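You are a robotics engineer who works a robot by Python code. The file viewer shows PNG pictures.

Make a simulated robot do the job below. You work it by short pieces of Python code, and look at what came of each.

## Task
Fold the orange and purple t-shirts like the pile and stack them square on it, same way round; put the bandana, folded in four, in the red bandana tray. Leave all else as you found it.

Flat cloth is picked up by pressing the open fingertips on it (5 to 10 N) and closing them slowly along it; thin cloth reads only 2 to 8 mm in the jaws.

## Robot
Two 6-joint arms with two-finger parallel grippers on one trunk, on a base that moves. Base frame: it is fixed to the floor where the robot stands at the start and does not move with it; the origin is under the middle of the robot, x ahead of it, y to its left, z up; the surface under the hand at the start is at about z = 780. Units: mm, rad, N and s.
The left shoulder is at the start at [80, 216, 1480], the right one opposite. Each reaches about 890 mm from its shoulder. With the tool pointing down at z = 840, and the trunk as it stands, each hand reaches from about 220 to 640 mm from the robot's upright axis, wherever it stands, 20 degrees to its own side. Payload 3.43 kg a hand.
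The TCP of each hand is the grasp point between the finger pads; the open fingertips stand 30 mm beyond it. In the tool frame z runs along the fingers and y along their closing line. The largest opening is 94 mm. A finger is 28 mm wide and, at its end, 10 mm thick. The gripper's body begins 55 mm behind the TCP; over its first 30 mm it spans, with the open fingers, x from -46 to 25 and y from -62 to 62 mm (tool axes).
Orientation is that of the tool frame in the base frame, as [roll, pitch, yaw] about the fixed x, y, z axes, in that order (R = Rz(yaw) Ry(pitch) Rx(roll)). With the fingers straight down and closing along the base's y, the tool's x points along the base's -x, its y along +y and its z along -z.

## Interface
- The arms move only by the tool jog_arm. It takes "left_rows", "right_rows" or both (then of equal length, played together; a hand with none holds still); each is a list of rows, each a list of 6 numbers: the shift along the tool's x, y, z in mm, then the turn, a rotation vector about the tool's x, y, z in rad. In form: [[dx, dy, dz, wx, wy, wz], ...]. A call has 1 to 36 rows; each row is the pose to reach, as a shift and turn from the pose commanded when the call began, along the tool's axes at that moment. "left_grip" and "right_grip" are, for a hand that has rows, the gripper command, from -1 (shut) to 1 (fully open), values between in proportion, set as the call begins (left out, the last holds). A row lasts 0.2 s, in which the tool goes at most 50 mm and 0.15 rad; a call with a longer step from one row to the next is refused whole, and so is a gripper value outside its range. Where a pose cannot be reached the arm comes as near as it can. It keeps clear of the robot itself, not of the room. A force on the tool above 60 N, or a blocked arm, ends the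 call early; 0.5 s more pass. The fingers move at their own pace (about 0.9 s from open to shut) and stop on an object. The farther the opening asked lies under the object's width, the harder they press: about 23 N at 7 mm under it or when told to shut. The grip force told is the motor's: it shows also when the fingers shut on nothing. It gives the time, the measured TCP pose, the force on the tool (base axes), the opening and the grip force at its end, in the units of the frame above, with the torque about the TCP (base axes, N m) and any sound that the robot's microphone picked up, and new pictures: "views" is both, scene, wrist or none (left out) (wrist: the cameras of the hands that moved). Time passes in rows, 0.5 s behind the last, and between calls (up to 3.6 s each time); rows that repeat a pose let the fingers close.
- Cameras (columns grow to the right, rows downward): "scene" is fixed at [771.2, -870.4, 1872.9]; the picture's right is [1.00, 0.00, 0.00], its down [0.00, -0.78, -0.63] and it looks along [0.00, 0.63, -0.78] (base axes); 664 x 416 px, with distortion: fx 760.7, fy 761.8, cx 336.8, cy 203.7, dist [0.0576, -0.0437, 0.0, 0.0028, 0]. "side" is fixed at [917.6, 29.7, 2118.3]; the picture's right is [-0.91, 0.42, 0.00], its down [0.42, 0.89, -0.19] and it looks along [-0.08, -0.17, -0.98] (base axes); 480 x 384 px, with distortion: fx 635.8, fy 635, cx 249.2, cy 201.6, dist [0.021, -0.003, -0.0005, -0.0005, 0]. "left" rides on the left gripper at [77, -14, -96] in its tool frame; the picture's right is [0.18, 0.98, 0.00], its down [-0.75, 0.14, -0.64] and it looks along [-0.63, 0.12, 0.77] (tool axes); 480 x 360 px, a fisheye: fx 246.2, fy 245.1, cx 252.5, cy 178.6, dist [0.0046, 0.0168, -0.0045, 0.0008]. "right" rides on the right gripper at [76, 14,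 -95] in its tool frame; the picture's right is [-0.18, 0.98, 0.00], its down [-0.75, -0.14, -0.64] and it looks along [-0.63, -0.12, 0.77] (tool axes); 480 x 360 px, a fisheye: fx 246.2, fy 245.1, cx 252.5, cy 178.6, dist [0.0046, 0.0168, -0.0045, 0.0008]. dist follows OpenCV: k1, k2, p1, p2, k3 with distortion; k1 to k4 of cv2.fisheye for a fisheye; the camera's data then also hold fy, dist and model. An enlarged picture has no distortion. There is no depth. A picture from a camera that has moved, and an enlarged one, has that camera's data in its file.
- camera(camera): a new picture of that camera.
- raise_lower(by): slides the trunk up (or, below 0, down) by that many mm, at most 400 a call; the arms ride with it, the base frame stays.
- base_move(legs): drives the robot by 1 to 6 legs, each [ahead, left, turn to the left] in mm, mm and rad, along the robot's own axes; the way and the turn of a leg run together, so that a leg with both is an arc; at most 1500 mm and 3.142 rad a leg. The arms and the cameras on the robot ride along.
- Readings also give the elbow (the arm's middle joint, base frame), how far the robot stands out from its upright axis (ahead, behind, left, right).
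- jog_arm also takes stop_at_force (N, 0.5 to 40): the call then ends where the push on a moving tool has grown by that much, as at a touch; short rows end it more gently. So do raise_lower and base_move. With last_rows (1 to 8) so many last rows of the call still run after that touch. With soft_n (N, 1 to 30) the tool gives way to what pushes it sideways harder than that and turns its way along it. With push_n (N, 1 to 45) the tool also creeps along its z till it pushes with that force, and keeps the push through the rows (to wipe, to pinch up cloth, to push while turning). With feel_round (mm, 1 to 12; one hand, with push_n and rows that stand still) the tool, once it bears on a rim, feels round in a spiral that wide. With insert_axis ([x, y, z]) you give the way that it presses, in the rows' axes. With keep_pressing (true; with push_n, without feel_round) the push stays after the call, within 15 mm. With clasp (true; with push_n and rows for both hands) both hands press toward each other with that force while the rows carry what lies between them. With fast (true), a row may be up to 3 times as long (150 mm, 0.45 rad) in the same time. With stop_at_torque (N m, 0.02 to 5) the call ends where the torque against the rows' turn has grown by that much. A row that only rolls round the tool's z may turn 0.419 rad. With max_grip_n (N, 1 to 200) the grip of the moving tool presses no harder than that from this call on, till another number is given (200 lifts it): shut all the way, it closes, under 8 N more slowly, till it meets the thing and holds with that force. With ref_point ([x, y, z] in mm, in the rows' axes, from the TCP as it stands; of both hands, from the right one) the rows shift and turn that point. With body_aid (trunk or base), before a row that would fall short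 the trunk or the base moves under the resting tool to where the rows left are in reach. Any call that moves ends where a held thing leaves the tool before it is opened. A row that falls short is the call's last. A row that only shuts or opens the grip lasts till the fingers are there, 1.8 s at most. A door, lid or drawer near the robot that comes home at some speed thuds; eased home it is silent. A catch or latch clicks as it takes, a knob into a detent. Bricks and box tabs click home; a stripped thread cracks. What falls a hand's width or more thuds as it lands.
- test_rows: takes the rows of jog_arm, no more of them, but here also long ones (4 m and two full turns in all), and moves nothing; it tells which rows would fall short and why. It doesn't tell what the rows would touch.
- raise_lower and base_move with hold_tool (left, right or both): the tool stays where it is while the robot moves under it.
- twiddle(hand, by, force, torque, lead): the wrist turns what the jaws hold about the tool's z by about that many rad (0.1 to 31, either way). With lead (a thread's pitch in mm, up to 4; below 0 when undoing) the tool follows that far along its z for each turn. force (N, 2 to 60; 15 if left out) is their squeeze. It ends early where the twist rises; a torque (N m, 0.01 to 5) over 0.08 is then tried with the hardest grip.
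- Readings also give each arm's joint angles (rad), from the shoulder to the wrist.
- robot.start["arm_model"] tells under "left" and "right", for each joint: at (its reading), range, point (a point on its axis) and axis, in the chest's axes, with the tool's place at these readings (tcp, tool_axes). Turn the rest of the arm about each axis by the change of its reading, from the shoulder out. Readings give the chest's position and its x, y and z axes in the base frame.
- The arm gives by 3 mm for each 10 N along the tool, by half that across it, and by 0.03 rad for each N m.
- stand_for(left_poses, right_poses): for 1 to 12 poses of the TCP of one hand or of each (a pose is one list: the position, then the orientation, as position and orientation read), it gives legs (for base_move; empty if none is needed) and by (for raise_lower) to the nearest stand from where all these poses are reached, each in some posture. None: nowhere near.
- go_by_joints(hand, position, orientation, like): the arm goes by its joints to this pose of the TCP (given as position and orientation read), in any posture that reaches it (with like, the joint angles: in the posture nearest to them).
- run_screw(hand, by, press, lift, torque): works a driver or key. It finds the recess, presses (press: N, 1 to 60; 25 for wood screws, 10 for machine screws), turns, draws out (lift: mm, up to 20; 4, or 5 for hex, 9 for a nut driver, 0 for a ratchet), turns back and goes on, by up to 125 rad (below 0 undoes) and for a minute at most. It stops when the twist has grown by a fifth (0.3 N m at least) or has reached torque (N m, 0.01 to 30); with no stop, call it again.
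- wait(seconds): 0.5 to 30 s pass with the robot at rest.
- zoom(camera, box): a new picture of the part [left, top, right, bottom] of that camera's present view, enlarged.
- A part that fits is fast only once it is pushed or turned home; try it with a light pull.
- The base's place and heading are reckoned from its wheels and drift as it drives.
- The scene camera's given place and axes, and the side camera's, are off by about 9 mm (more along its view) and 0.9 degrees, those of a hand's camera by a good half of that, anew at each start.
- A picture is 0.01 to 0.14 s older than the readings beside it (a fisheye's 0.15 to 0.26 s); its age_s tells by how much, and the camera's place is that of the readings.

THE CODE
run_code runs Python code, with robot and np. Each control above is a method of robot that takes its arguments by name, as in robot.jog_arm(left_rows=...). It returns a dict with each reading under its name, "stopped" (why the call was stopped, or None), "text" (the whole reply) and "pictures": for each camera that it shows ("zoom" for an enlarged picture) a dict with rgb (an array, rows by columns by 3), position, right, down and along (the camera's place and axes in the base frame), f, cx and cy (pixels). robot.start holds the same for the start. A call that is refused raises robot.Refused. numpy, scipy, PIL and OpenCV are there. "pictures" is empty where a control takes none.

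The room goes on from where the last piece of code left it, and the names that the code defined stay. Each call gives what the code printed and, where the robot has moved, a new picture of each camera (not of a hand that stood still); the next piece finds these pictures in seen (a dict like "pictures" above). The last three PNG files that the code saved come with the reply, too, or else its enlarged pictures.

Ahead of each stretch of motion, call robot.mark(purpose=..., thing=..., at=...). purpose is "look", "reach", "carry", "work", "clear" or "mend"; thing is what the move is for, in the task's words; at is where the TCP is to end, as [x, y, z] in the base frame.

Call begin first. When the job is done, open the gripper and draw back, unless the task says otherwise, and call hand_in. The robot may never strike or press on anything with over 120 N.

Request:
begin()

```text
The code runs in /workdir/runs/start0.
time_s: 0.0
left_position: [551.3, 142.3, 994.2]
left_orientation: [-3.142, 0.0, 3.142]
left_ft_force: [0.0, 0.0, 0.0]
left_wrist_torque: [0.0, 0.0, 0.0]
left_gripper_width: 94.0
left_finger_force: 0.0
left_joint angles: [-0.154, 0.354, 0.0, 1.48, 0.0, -1.833, 0.155]
left_elbow: [238.0, 191.0, 1153.0]
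right_position: [393.9, -240.3, 1007.6]
right_orientation: [-3.142, 0.003, 3.136]
right_ft_force: [0.0, 0.0, 0.0]
right_wrist_torque: [0.0, 0.0, 0.0]
right_gripper_width: 94.0
right_finger_force: 0.1
right_joint angles: [0.079, -0.077, 0.0, 2.072, 0.002, -1.993, -0.073]
right_elbow: [89.0, -216.0, 1116.0]
trunk travel left (down, up): [-811.0, 29.0]
robot x, y, heading: [0.5, -0.8, -0.004]
stands out: [600.0, 330.0, 300.0, 300.0]
chest position: [0.3, -0.0, 1479.7]
chest axes: [[1.0, 0.0, -0.0002], [0.0, 1.0, 0.0], [0.0002, 0.0, 1.0]]
at 0 s; pictures: scene, right, left, side
```

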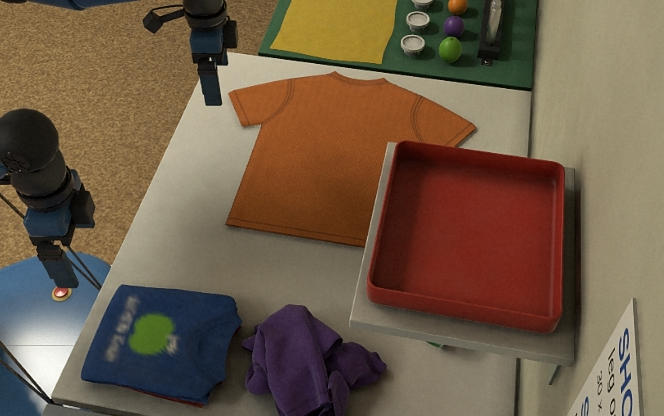

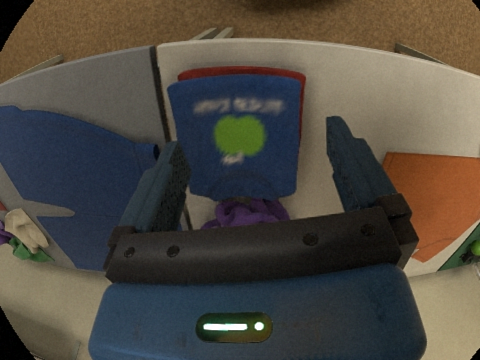

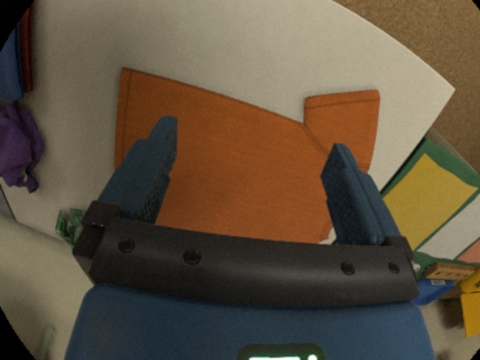

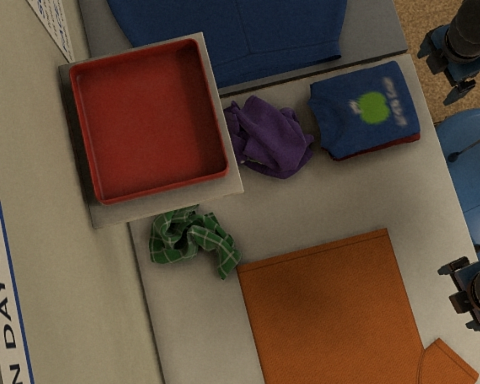

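```python
import numpy as np, cv2, json
from PIL import Image
print(robot.start.keys())
for k,v in robot.start['pictures'].items():
    print(k, {a:(b if a!='rgb' else b.shape) for a,b in v.items()})
print(robot.start['arm_model'])
def up(pic,name,s=2.5):
    im=Image.fromarray(pic['rgb']); im=im.resize((int(im.width*s),int(im.height*s)),Image.LANCZOS); im.save(name)
up(robot.start['pictures']['scene'],'scene.png',2.2)
up(robot.start['pictures']['side'],'side.png',2.6)
```

```text
dict_keys(['stopped', 'text', 'time_s', 'left_position', 'left_orientation', 'left_ft_force', 'left_wrist_torque', 'left_gripper_width', 'left_finger_force', 'left_joint angles', 'left_elbow', 'right_position', 'right_orientation', 'right_ft_force', 'right_wrist_torque', 'right_gripper_width', 'right_finger_force', 'right_joint angles', 'right_elbow', 'trunk travel left (down, up)', 'robot x, y, heading', 'stands out', 'chest position', 'chest axes', 'pictures', 'arm_model'])
scene {'position': array([ 771.2, -870.4, 1872.9]), 'right': array([1., 0., 0.]), 'down': array([ 0.    , -0.7767, -0.6299]), 'along': array([ 0.    ,  0.6299, -0.7767]), 'f': 760.7, 'cx': 336.8, 'cy': 203.7, 'fy': 761.8, 'dist': array([ 0.0576, -0.0437,  0.    ,  0.0028,  0.    ]), 'model': 'radial', 'age_s': 0.099, 'rgb': (416, 664, 3)}
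right {'position': array([ 317.4, -225.3, 1102.5]), 'right': array([1.886e-01, 9.820e-01, 4.000e-04]), 'down': array([ 0.751 , -0.1444,  0.6443]), 'along': array([ 0.6328, -0.1212, -0.7648]), 'f': 246.2, 'cx': 252.5, 'cy': 178.6, 'fy': 245.1, 'dist': array([ 0.0046,  0.0168, -0.0045,  0.0008]), 'model': 'fisheye', 'age_s': 0.202, 'rgb': (360, 480, 3)}
left {'position': array([ 474.7,  127.7, 1090. ]), 'right': array([-1.851e-01,  9.828e-01, -8.000e-04]), 'down': array([0.7531, 0.1423, 0.6424]), 'along': array([ 0.6314,  0.1183, -0.7664]), 'f': 246.2, 'cx': 252.5, 'cy': 178.6, 'fy': 245.1, 'dist': array([ 0.0046,  0.0168, -0.0045,  0.0008]), 'model': 'fisheye', 'age_s': 0.228, 'rgb': (360, 480, 3)}
side {'position': array([ 917.6,   29.7, 2118.3]), 'right': array([-0.9052,  0.425 ,  0.    ]), 'down': array([ 0.4171,  0.8883, -0.1925]), 'along': array([-0.0818, -0.1742, -0.9813]), 'f': 635.8, 'cx': 249.2, 'cy': 201.6, 'fy': 635.0, 'dist': array([ 0.021 , -0.003 , -0.0005, -0.0005,  0.    ]), 'model': 'radial', 'age_s': 0.103, 'rgb': (384, 480, 3)}
{'left': {'at': [-0.15446, 0.35378, 0.0, 1.47986, -0.00017, -1.83277, 0.15464], 'range': [[-1.8675, 1.8675], [-1.15192, 2.16421], [0.0, 0.0], [0.03491, 2.56563], [-2.86234, 2.86234], [-2.00713, 2.00713], [-3.00197, 3.00197]], 'point': [[79.7, 215.7, 102.1], [79.7, 215.7, 0.2], [116.9, 209.9, -101.8], [238.2, 191.0, -326.9], [344.6, 174.4, -336.2], [550.7, 142.4, -280.1], [550.7, 142.4, -350.1]], 'axis': [[-0.0002, 0.0, 1.0], [-0.1538, -0.9881, 0.0], [0.0, 0.0, 0.0], [-0.1538, -0.9881, 0.0], [-0.9541, 0.1485, -0.26], [-0.1537, -0.9881, -0.0003], [-0.001, -0.0001, 1.0]], 'slides': [False, False, False, False, False, False, False], 'tcp': [550.9, 142.4, -485.1], 'tool_axes': [[-1.0, -0.0003, -0.001], [-0.0003, 1.0, 0.0001], [0.001,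 0.0001, -1.0]]}, 'right': {'at': [0.07906, -0.07592, 0.0, 2.07188, 0.00105, -1.99264, -0.0733], 'range': [[-1.8675, 1.8675], [-1.15192, 2.16421], [0.0, 0.0], [0.03491, 2.56563], [-2.86234, 2.86234], [-2.00713, 2.00713], [-3.00197, 3.00197]], 'point': [[79.7, -215.6, 102.1], [79.7, -215.6, 0.2], [71.5, -215.0, -108.2], [89.1, -216.3, -364.0], [196.6, -224.9, -355.8], [392.7, -240.4, -266.7], [393.0, -240.3, -336.7]], 'axis': [[0.0002, 0.0, -1.0], [-0.0789, -0.9969, 0.0], [0.0, 0.0, 0.0], [-0.0789, -0.9969, 0.0], [0.9081, -0.0719, 0.4126], [-0.0785, -0.9969, -0.001], [0.0036, 0.0007, -1.0]], 'slides': [False, False, False, False, False, False, False], 'tcp': [393.5, -240.2, -471.7], 'tool_axes': [[-1.0, 0.0052, -0.0036], [0.0052, 1.0, 0.0007], [0.0036, 0.0007, -1.0]]}}
at 0 s; pictures: scene.png, side.png
```

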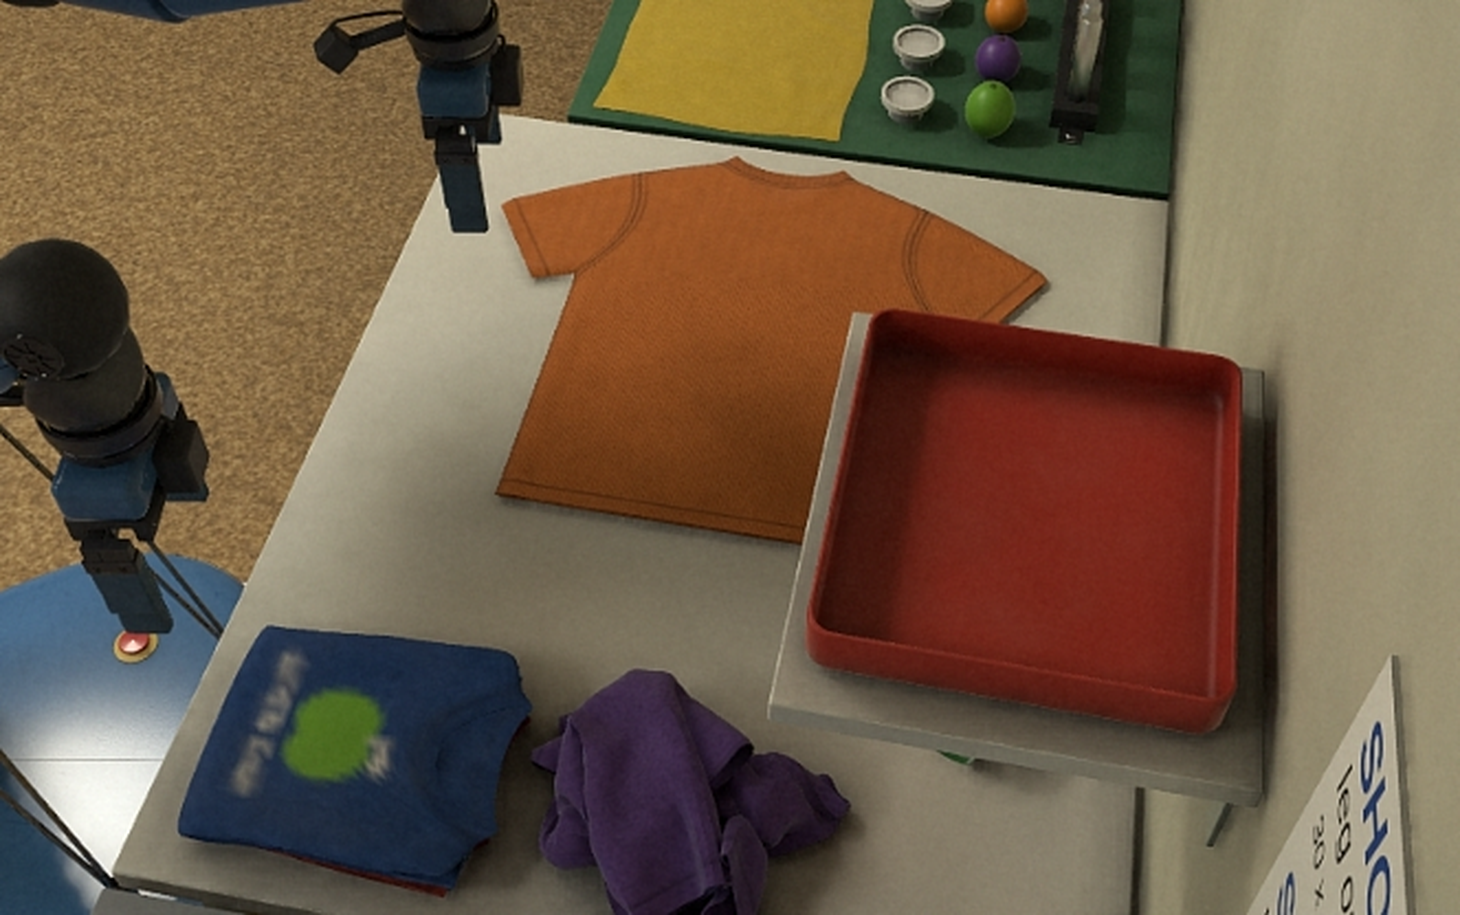

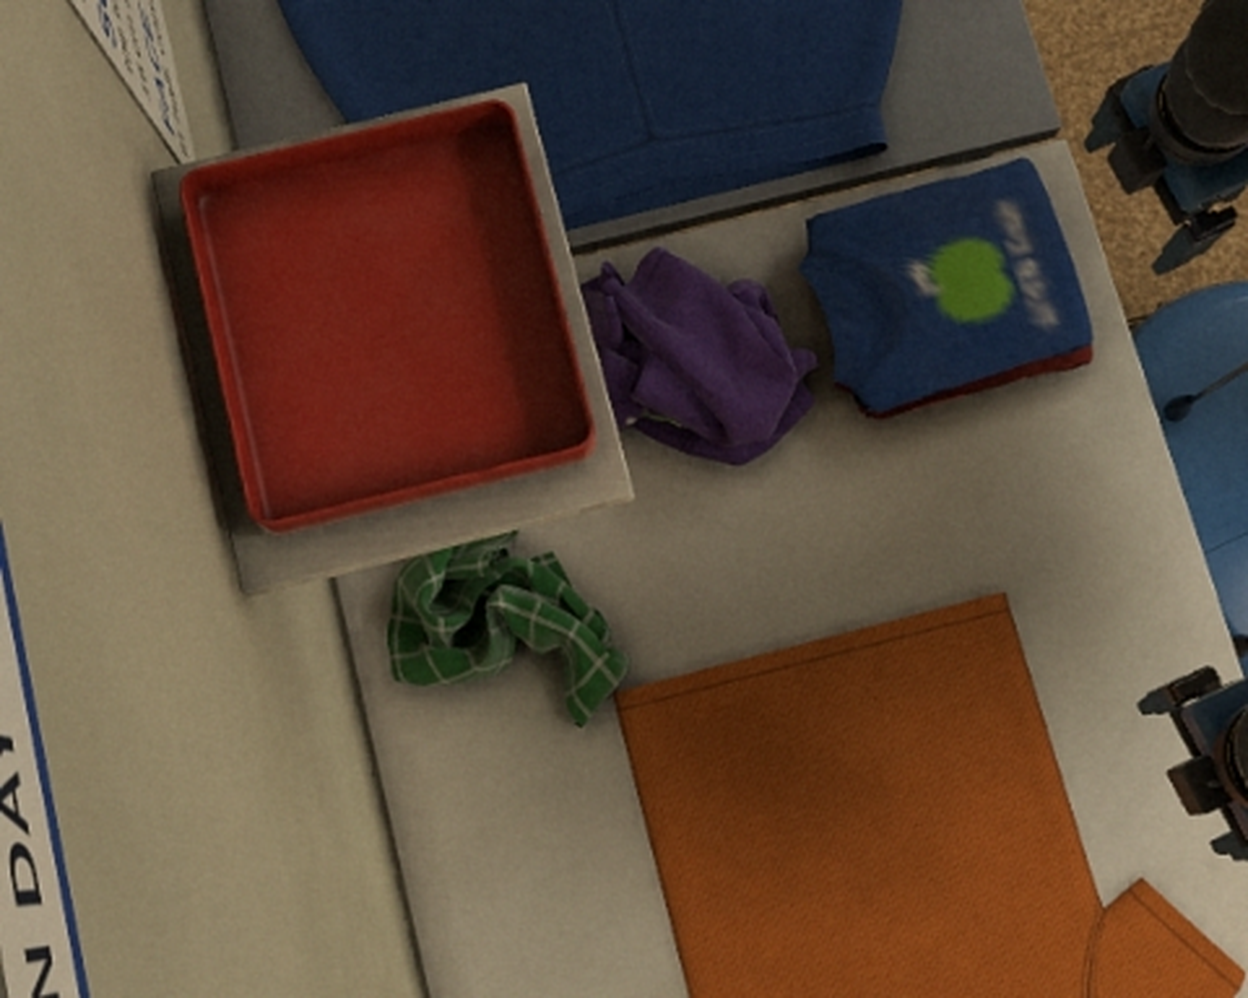

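```python
from scipy.spatial.transform import Rotation as Rot
from PIL import ImageDraw
def proj(pic,P):
    P=np.asarray(P,float); sh=P.shape[:-1]; P=P.reshape(-1,3)
    d=P-np.asarray(pic['position'])
    X=d@np.asarray(pic['right']); Y=d@np.asarray(pic['down']); Z=d@np.asarray(pic['along'])
    fx=pic['f']; fy=pic.get('fy',fx); D=pic.get('dist',None); m=pic.get('model',None)
    if m=='fisheye':
        r=np.hypot(X,Y); th=np.arctan2(r,Z); t2=th*th
        td=th*(1+D[0]*t2+D[1]*t2**2+D[2]*t2**3+D[3]*t2**4)
        s=td/np.maximum(r,1e-9); x=X*s; y=Y*s
    else:
        Z=np.where(Z<1,1,Z)
        x=X/Z; y=Y/Z
        if D is not None and len(D)==5:
            r2=x*x+y*y; k=1+D[0]*r2+D[1]*r2**2+D[4]*r2**3
            k=np.where(r2>1.0,1,k)
            x,y=x*k+2*D[2]*x*y+D[3]*(r2+2*x*x), y*k+D[2]*(r2+2*y*y)+2*D[3]*x*y
    return np.stack([fx*x+pic['cx'],fy*y+pic['cy']],-1).reshape(*sh,2)
def ray(pic,u,v):
    fx=pic['f']; fy=pic.get('fy',fx); D=pic.get('dist',None); m=pic.get('model',None)
    K=np.array([[fx,0,pic['cx']],[0,fy,pic['cy']],[0,0,1.]])
    p=np.array([[[u,v]]],float)
    if m=='fisheye':
        x=(u-pic['cx'])/fx; y=(v-pic['cy'])/fy; td=np.hypot(x,y); th=td
        for _ in range(30):
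            t2=th*th; th=td/(1+D[0]*t2+D[1]*t2**2+D[2]*t2**3+D[3]*t2**4)
        s=np.sin(th)/max(td,1e-9); c=np.array([x*s,y*s,np.cos(th)])
    else:
        q=cv2.undistortPoints(p,K,np.asarray(D,float) if D is not None and len(D)==5 else None)[0,0]; c=np.array([q[0],q[1],1])
    d=c[0]*np.asarray(pic['right'])+c[1]*np.asarray(pic['down'])+c[2]*np.asarray(pic['along'])
    return np.asarray(pic['position'],float), d/np.linalg.norm(d)
def onz(pic,u,v,z=780):
    o,d=ray(pic,u,v); return o+d*(z-o[2])/d[2]
def tri(obs):
    A=np.zeros((3,3)); b=np.zeros(3)
    rs=[ray(*o) for o in obs]
    for o,d in rs:
        M=np.eye(3)-np.outer(d,d); A+=M; b+=M@o
    p=np.linalg.solve(A,b)
    return p,[float(np.linalg.norm(np.cross(p-o,d))) for o,d in rs]
def ortho(pic,name=None,z=780,xr=(250,1250),yr=(-550,750),s=1.0,grid=100,gain=1.0,marks=None):
    # up = +x, left = +y
    W=int((yr[1]-yr[0])*s); H=int((xr[1]-xr[0])*s)
    ys=yr[1]-(np.arange(W)+0.5)/s; xs=xr[1]-(np.arange(H)+0.5)/s
    Y,X=np.meshgrid(ys,xs)
    uv=proj(pic,np.stack([X,Y,np.full_like(X,z)],-1)).astype(np.float32)
    im=cv2.remap(pic['rgb'],uv[...,0],uv[...,1],cv2.INTER_CUBIC)
    if gain!=1: im=np.clip(im.astype(float)*gain,0,255).astype(np.uint8)
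    if name is None: return im
    I=Image.fromarray(im); dr=ImageDraw.Draw(I,'RGBA')
    if grid:
        for x in range(int(np.ceil(xr[0]/grid))*grid,int(xr[1])+1,grid):
            r=(xr[1]-x)*s; dr.line([(0,r),(W,r)],fill=(255,255,255,70)); dr.text((2,r+1),str(x),fill=(255,255,0,255))
        for y in range(int(np.ceil(yr[0]/grid))*grid,int(yr[1])+1,grid):
            c=(yr[1]-y)*s; dr.line([(c,0),(c,H)],fill=(255,255,255,70)); dr.text((c+2,2),str(y),fill=(0,255,255,255))
    for m in (marks or []):
        c=(yr[1]-m[1])*s; r=(xr[1]-m[0])*s; dr.ellipse([c-3,r-3,c+3,r+3],outline=(255,0,255,255))
    I.save(name); return im
S=robot.start['pictures']
ortho(S['scene'],'o_scene.png',gain=1.3); ortho(S['side'],'o_side.png',gain=1.3); ortho(S['left'],'o_left.png',gain=1.3)
```

```text
at 0 s; pictures: o_scene.png, o_side.png, o_left.png
```

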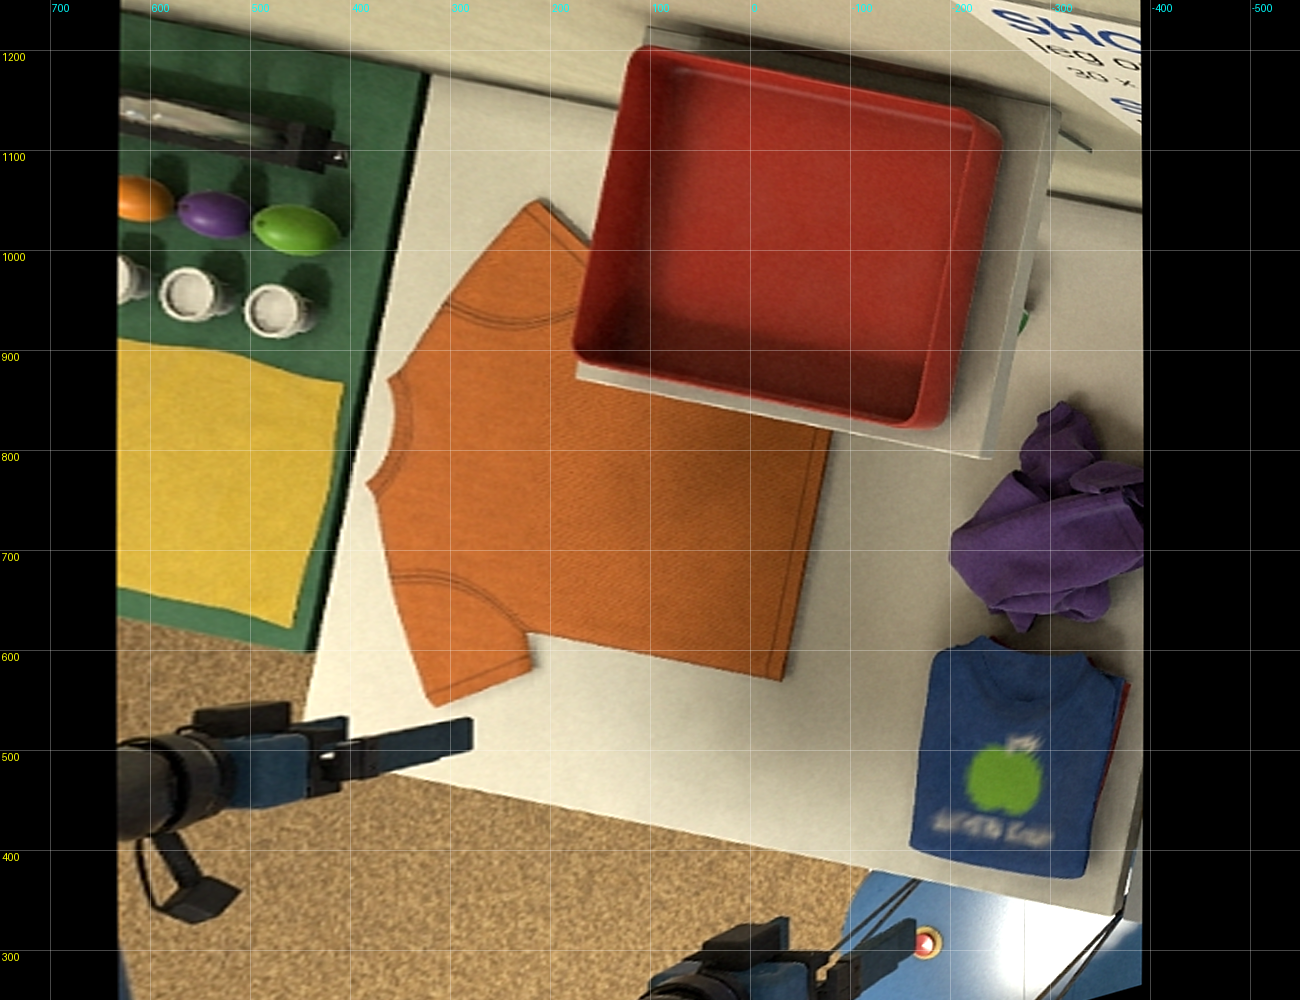

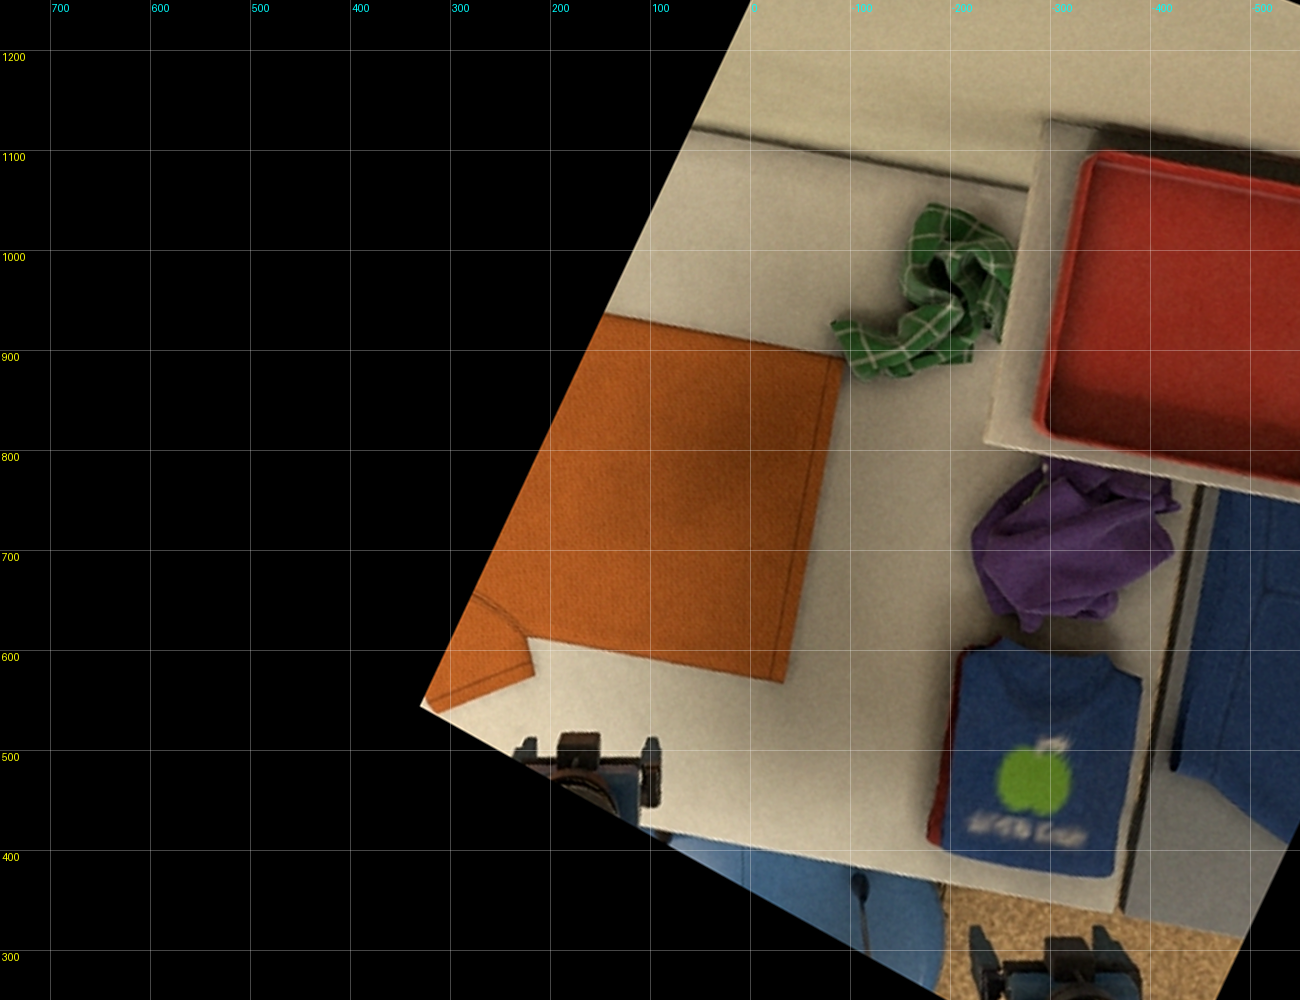

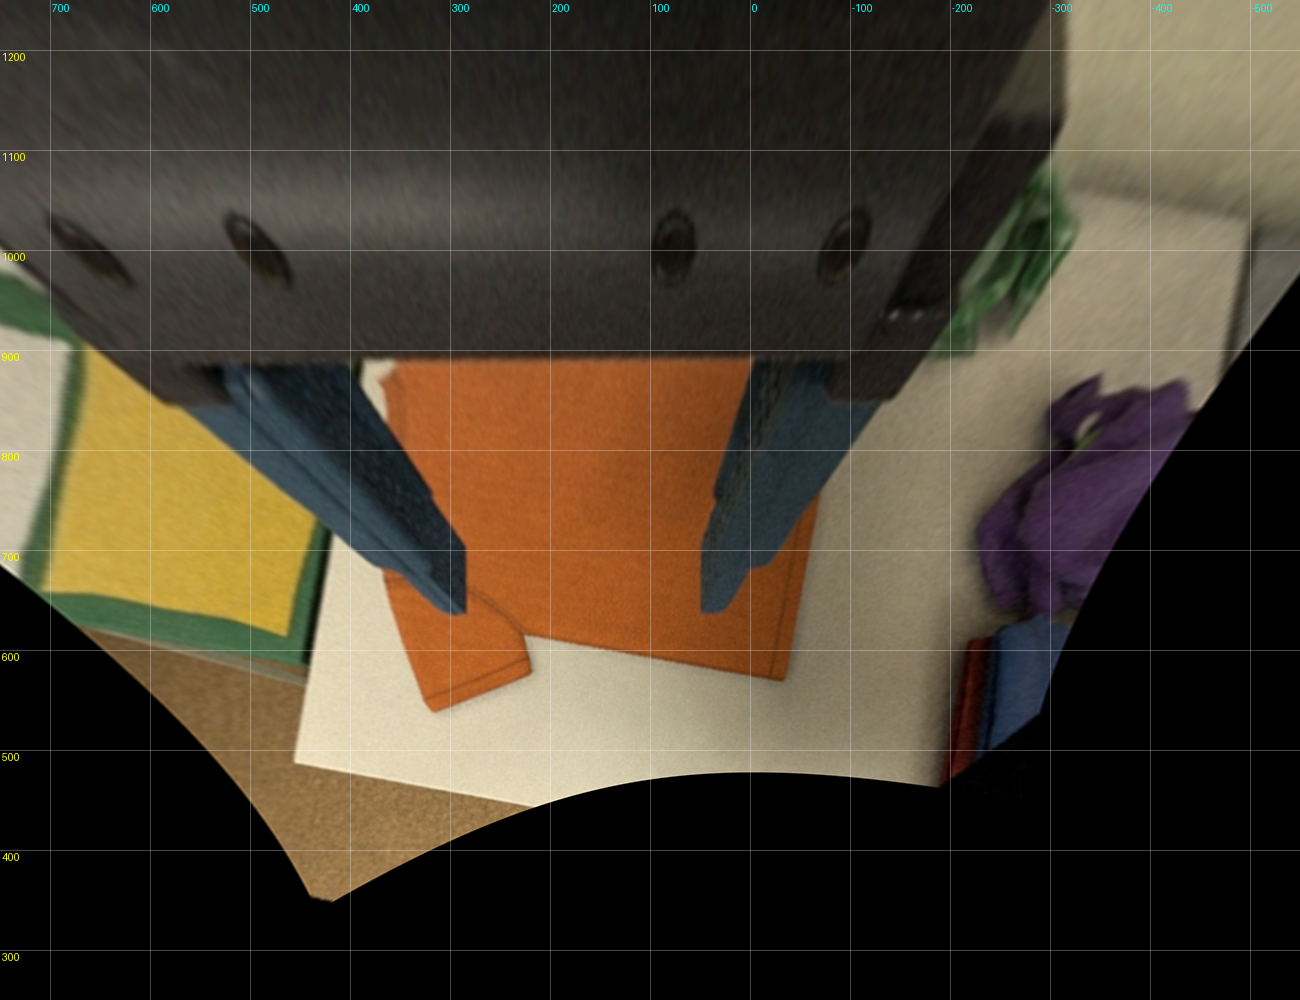

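```python
def zoom(cam,box,name=None,gain=1.0):
    r=robot.zoom(camera=cam,box=[int(b) for b in box]); p=r['pictures']['zoom']
    if name:
        im=np.clip(255*(p['rgb']/255.)**(1/gain),0,255).astype(np.uint8) if gain!=1 else p['rgb']
        I=Image.fromarray(im); 
        if I.width<900: I=I.resize((I.width*2,I.height*2),Image.LANCZOS)
        I.save(name)
    return p
z1=zoom('scene',[65,270,265,416],'z1.png',1.5); print({a:(b if a!='rgb' else b.shape) for a,b in z1.items()})
z2=zoom('side',[295,50,435,170],'z2.png',1.5)
z3=zoom('right',[150,50,330,230],'z3.png',1.5)
```

```text
{'position': array([ 771.2, -870.4, 1872.9]), 'right': array([1., 0., 0.]), 'down': array([ 0.    , -0.7767, -0.6299]), 'along': array([ 0.    ,  0.6299, -0.7767]), 'f': 2174.0, 'cx': 821.2, 'cy': -188.4, 'age_s': 0.099, 'rgb': (415, 664, 3)}
at 0 s; pictures: z1.png, z2.png, z3.png
```

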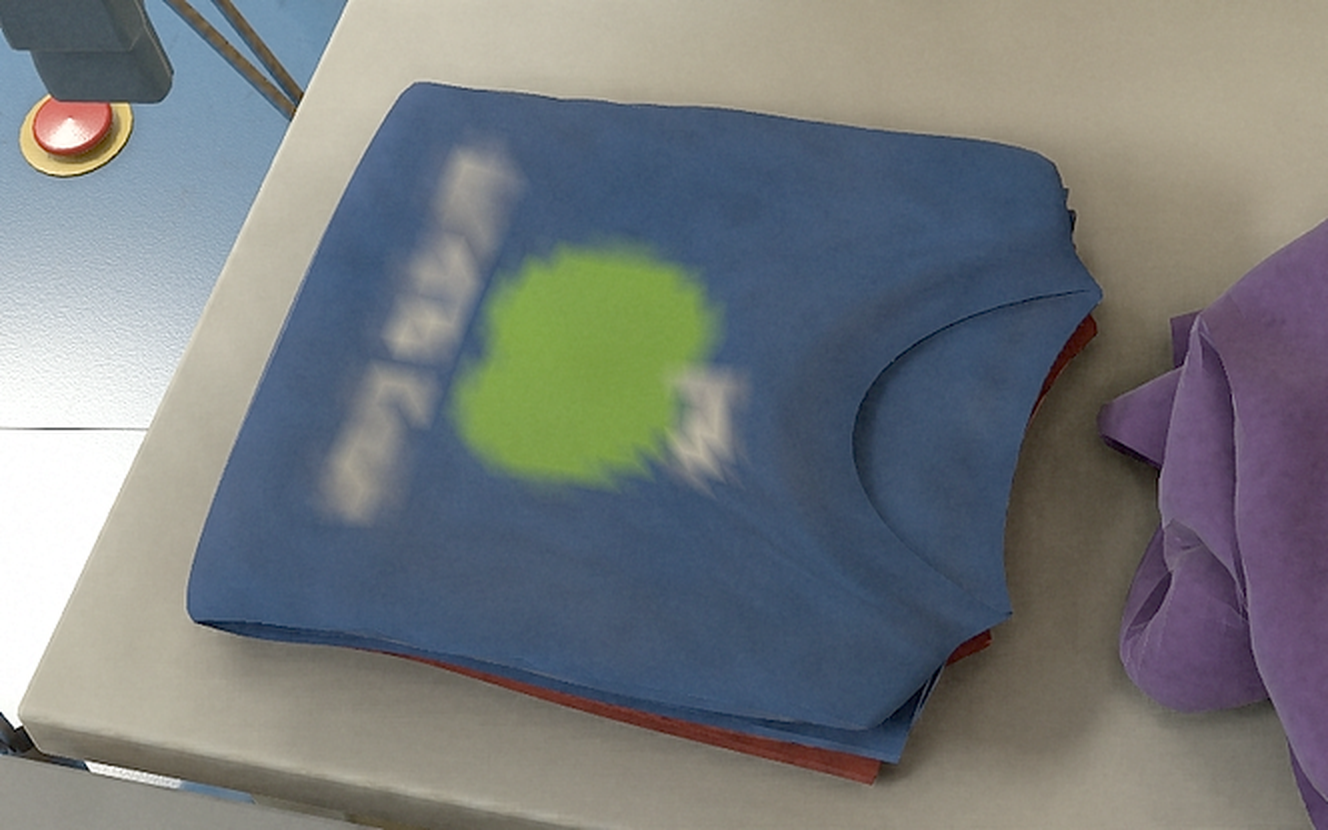

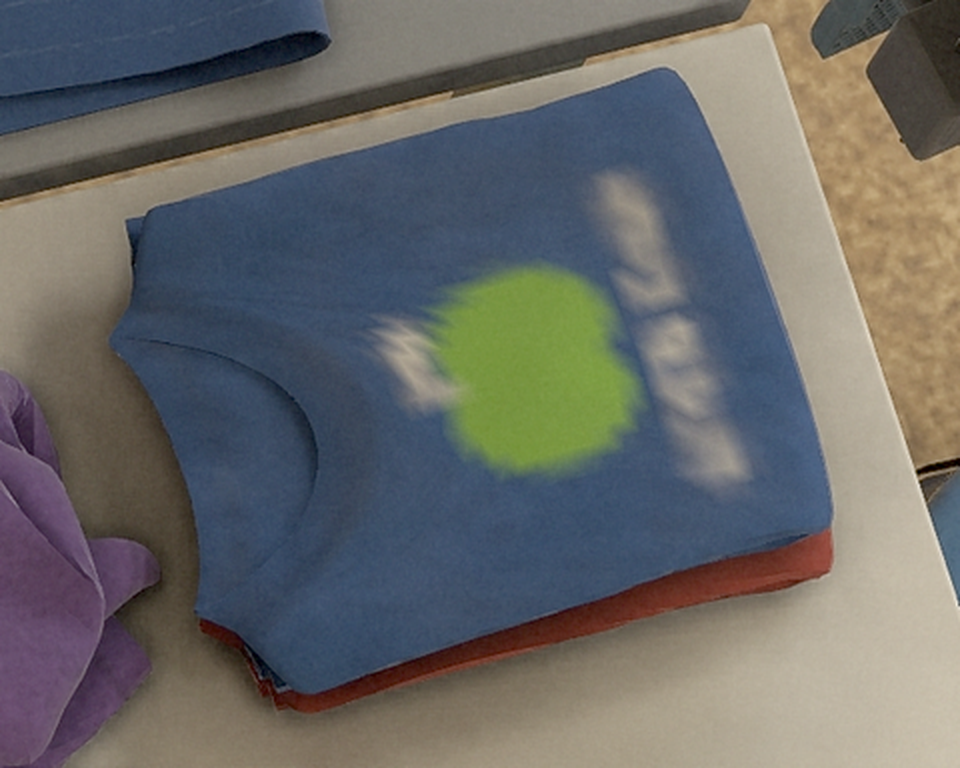

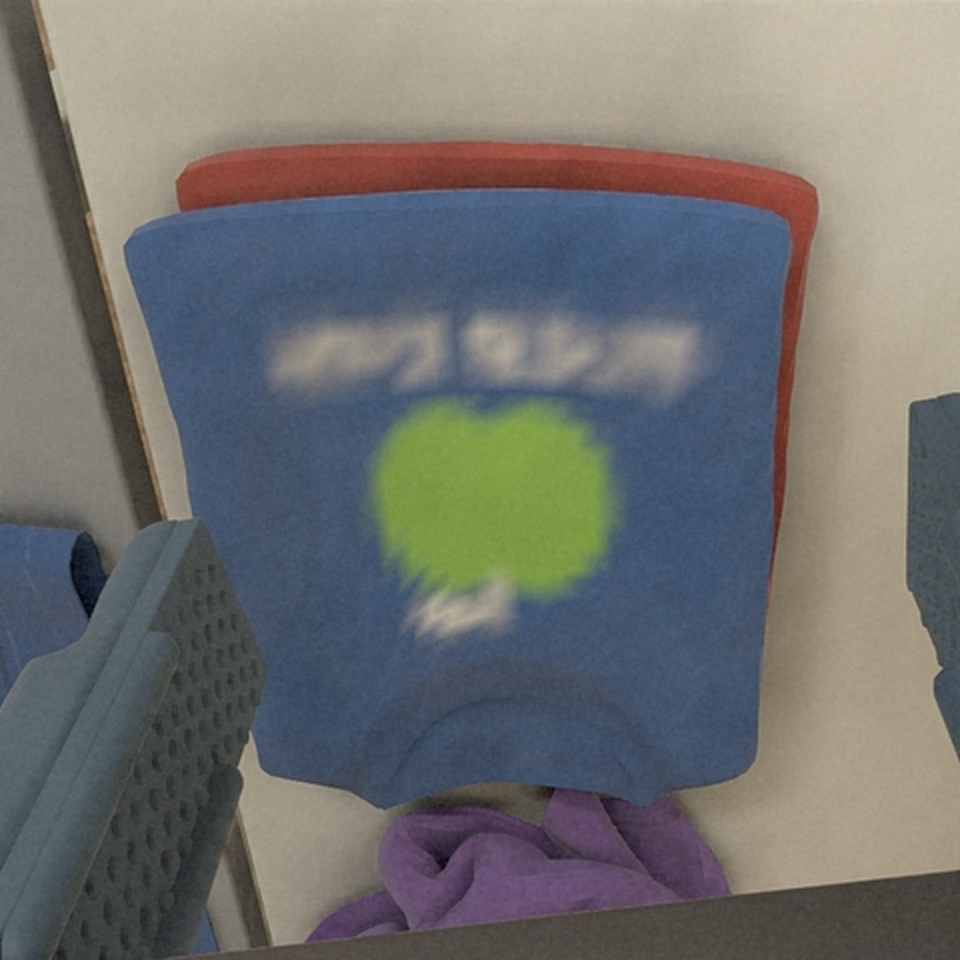

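```python
z4=zoom('scene',[230,290,400,416],'z1.png',1.6)
z5=zoom('side',[210,85,325,190],'z2.png',1.6)
z6=zoom('side',[135,190,255,290],'z3.png',1.6)
```

```text
at 0 s; pictures: z1.png, z2.png, z3.png
```

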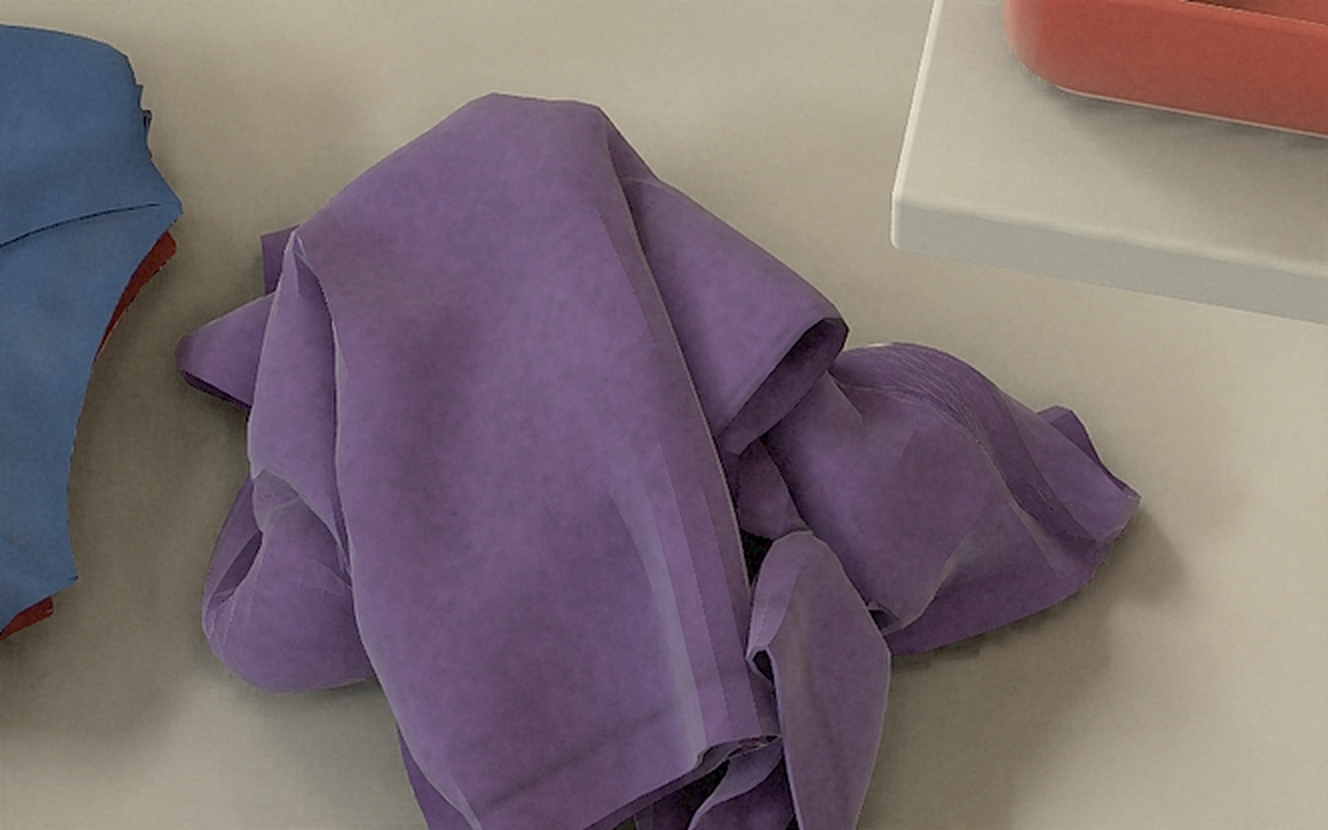

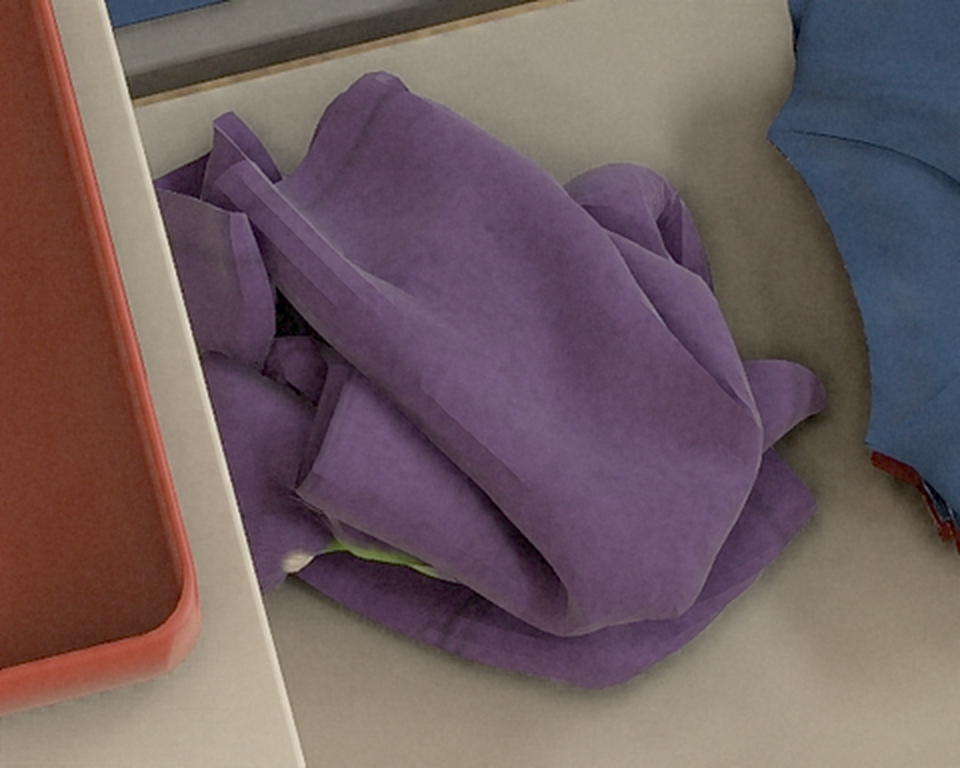

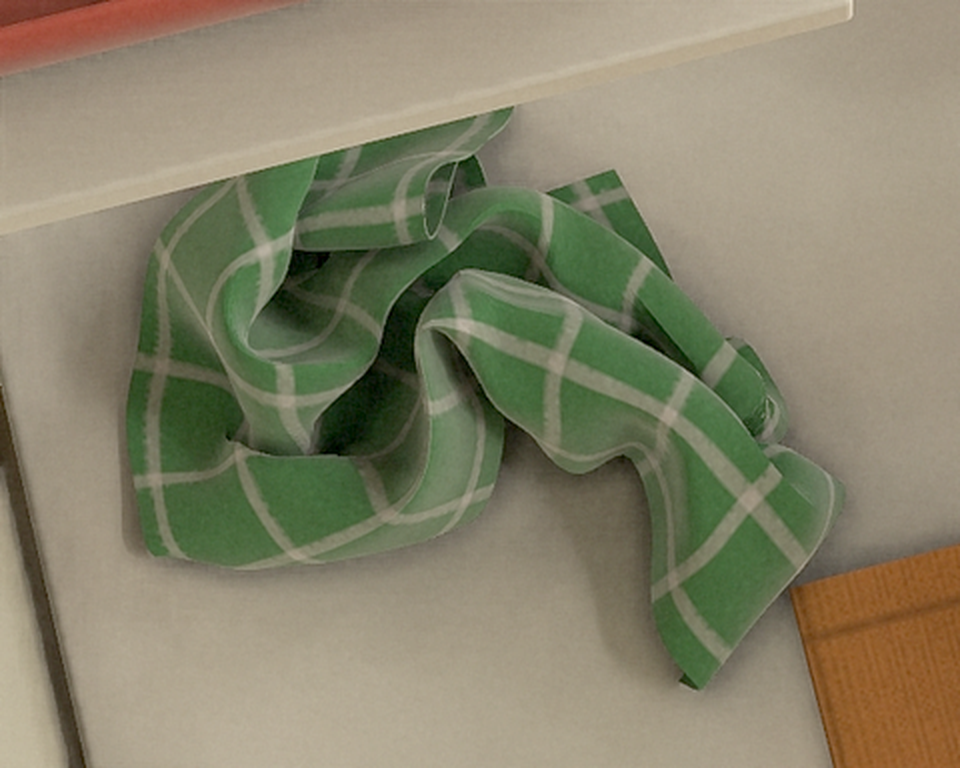

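```python
z7=zoom('scene',[215,50,490,250],'z1.png',1.4)
z8=zoom('scene',[165,330,255,416],'z2.png',1.7)
z9=zoom('left',[0,0,110,230],'z3.png',1.7)
```

```text
at 0 s; pictures: z1.png, z2.png, z3.png
```

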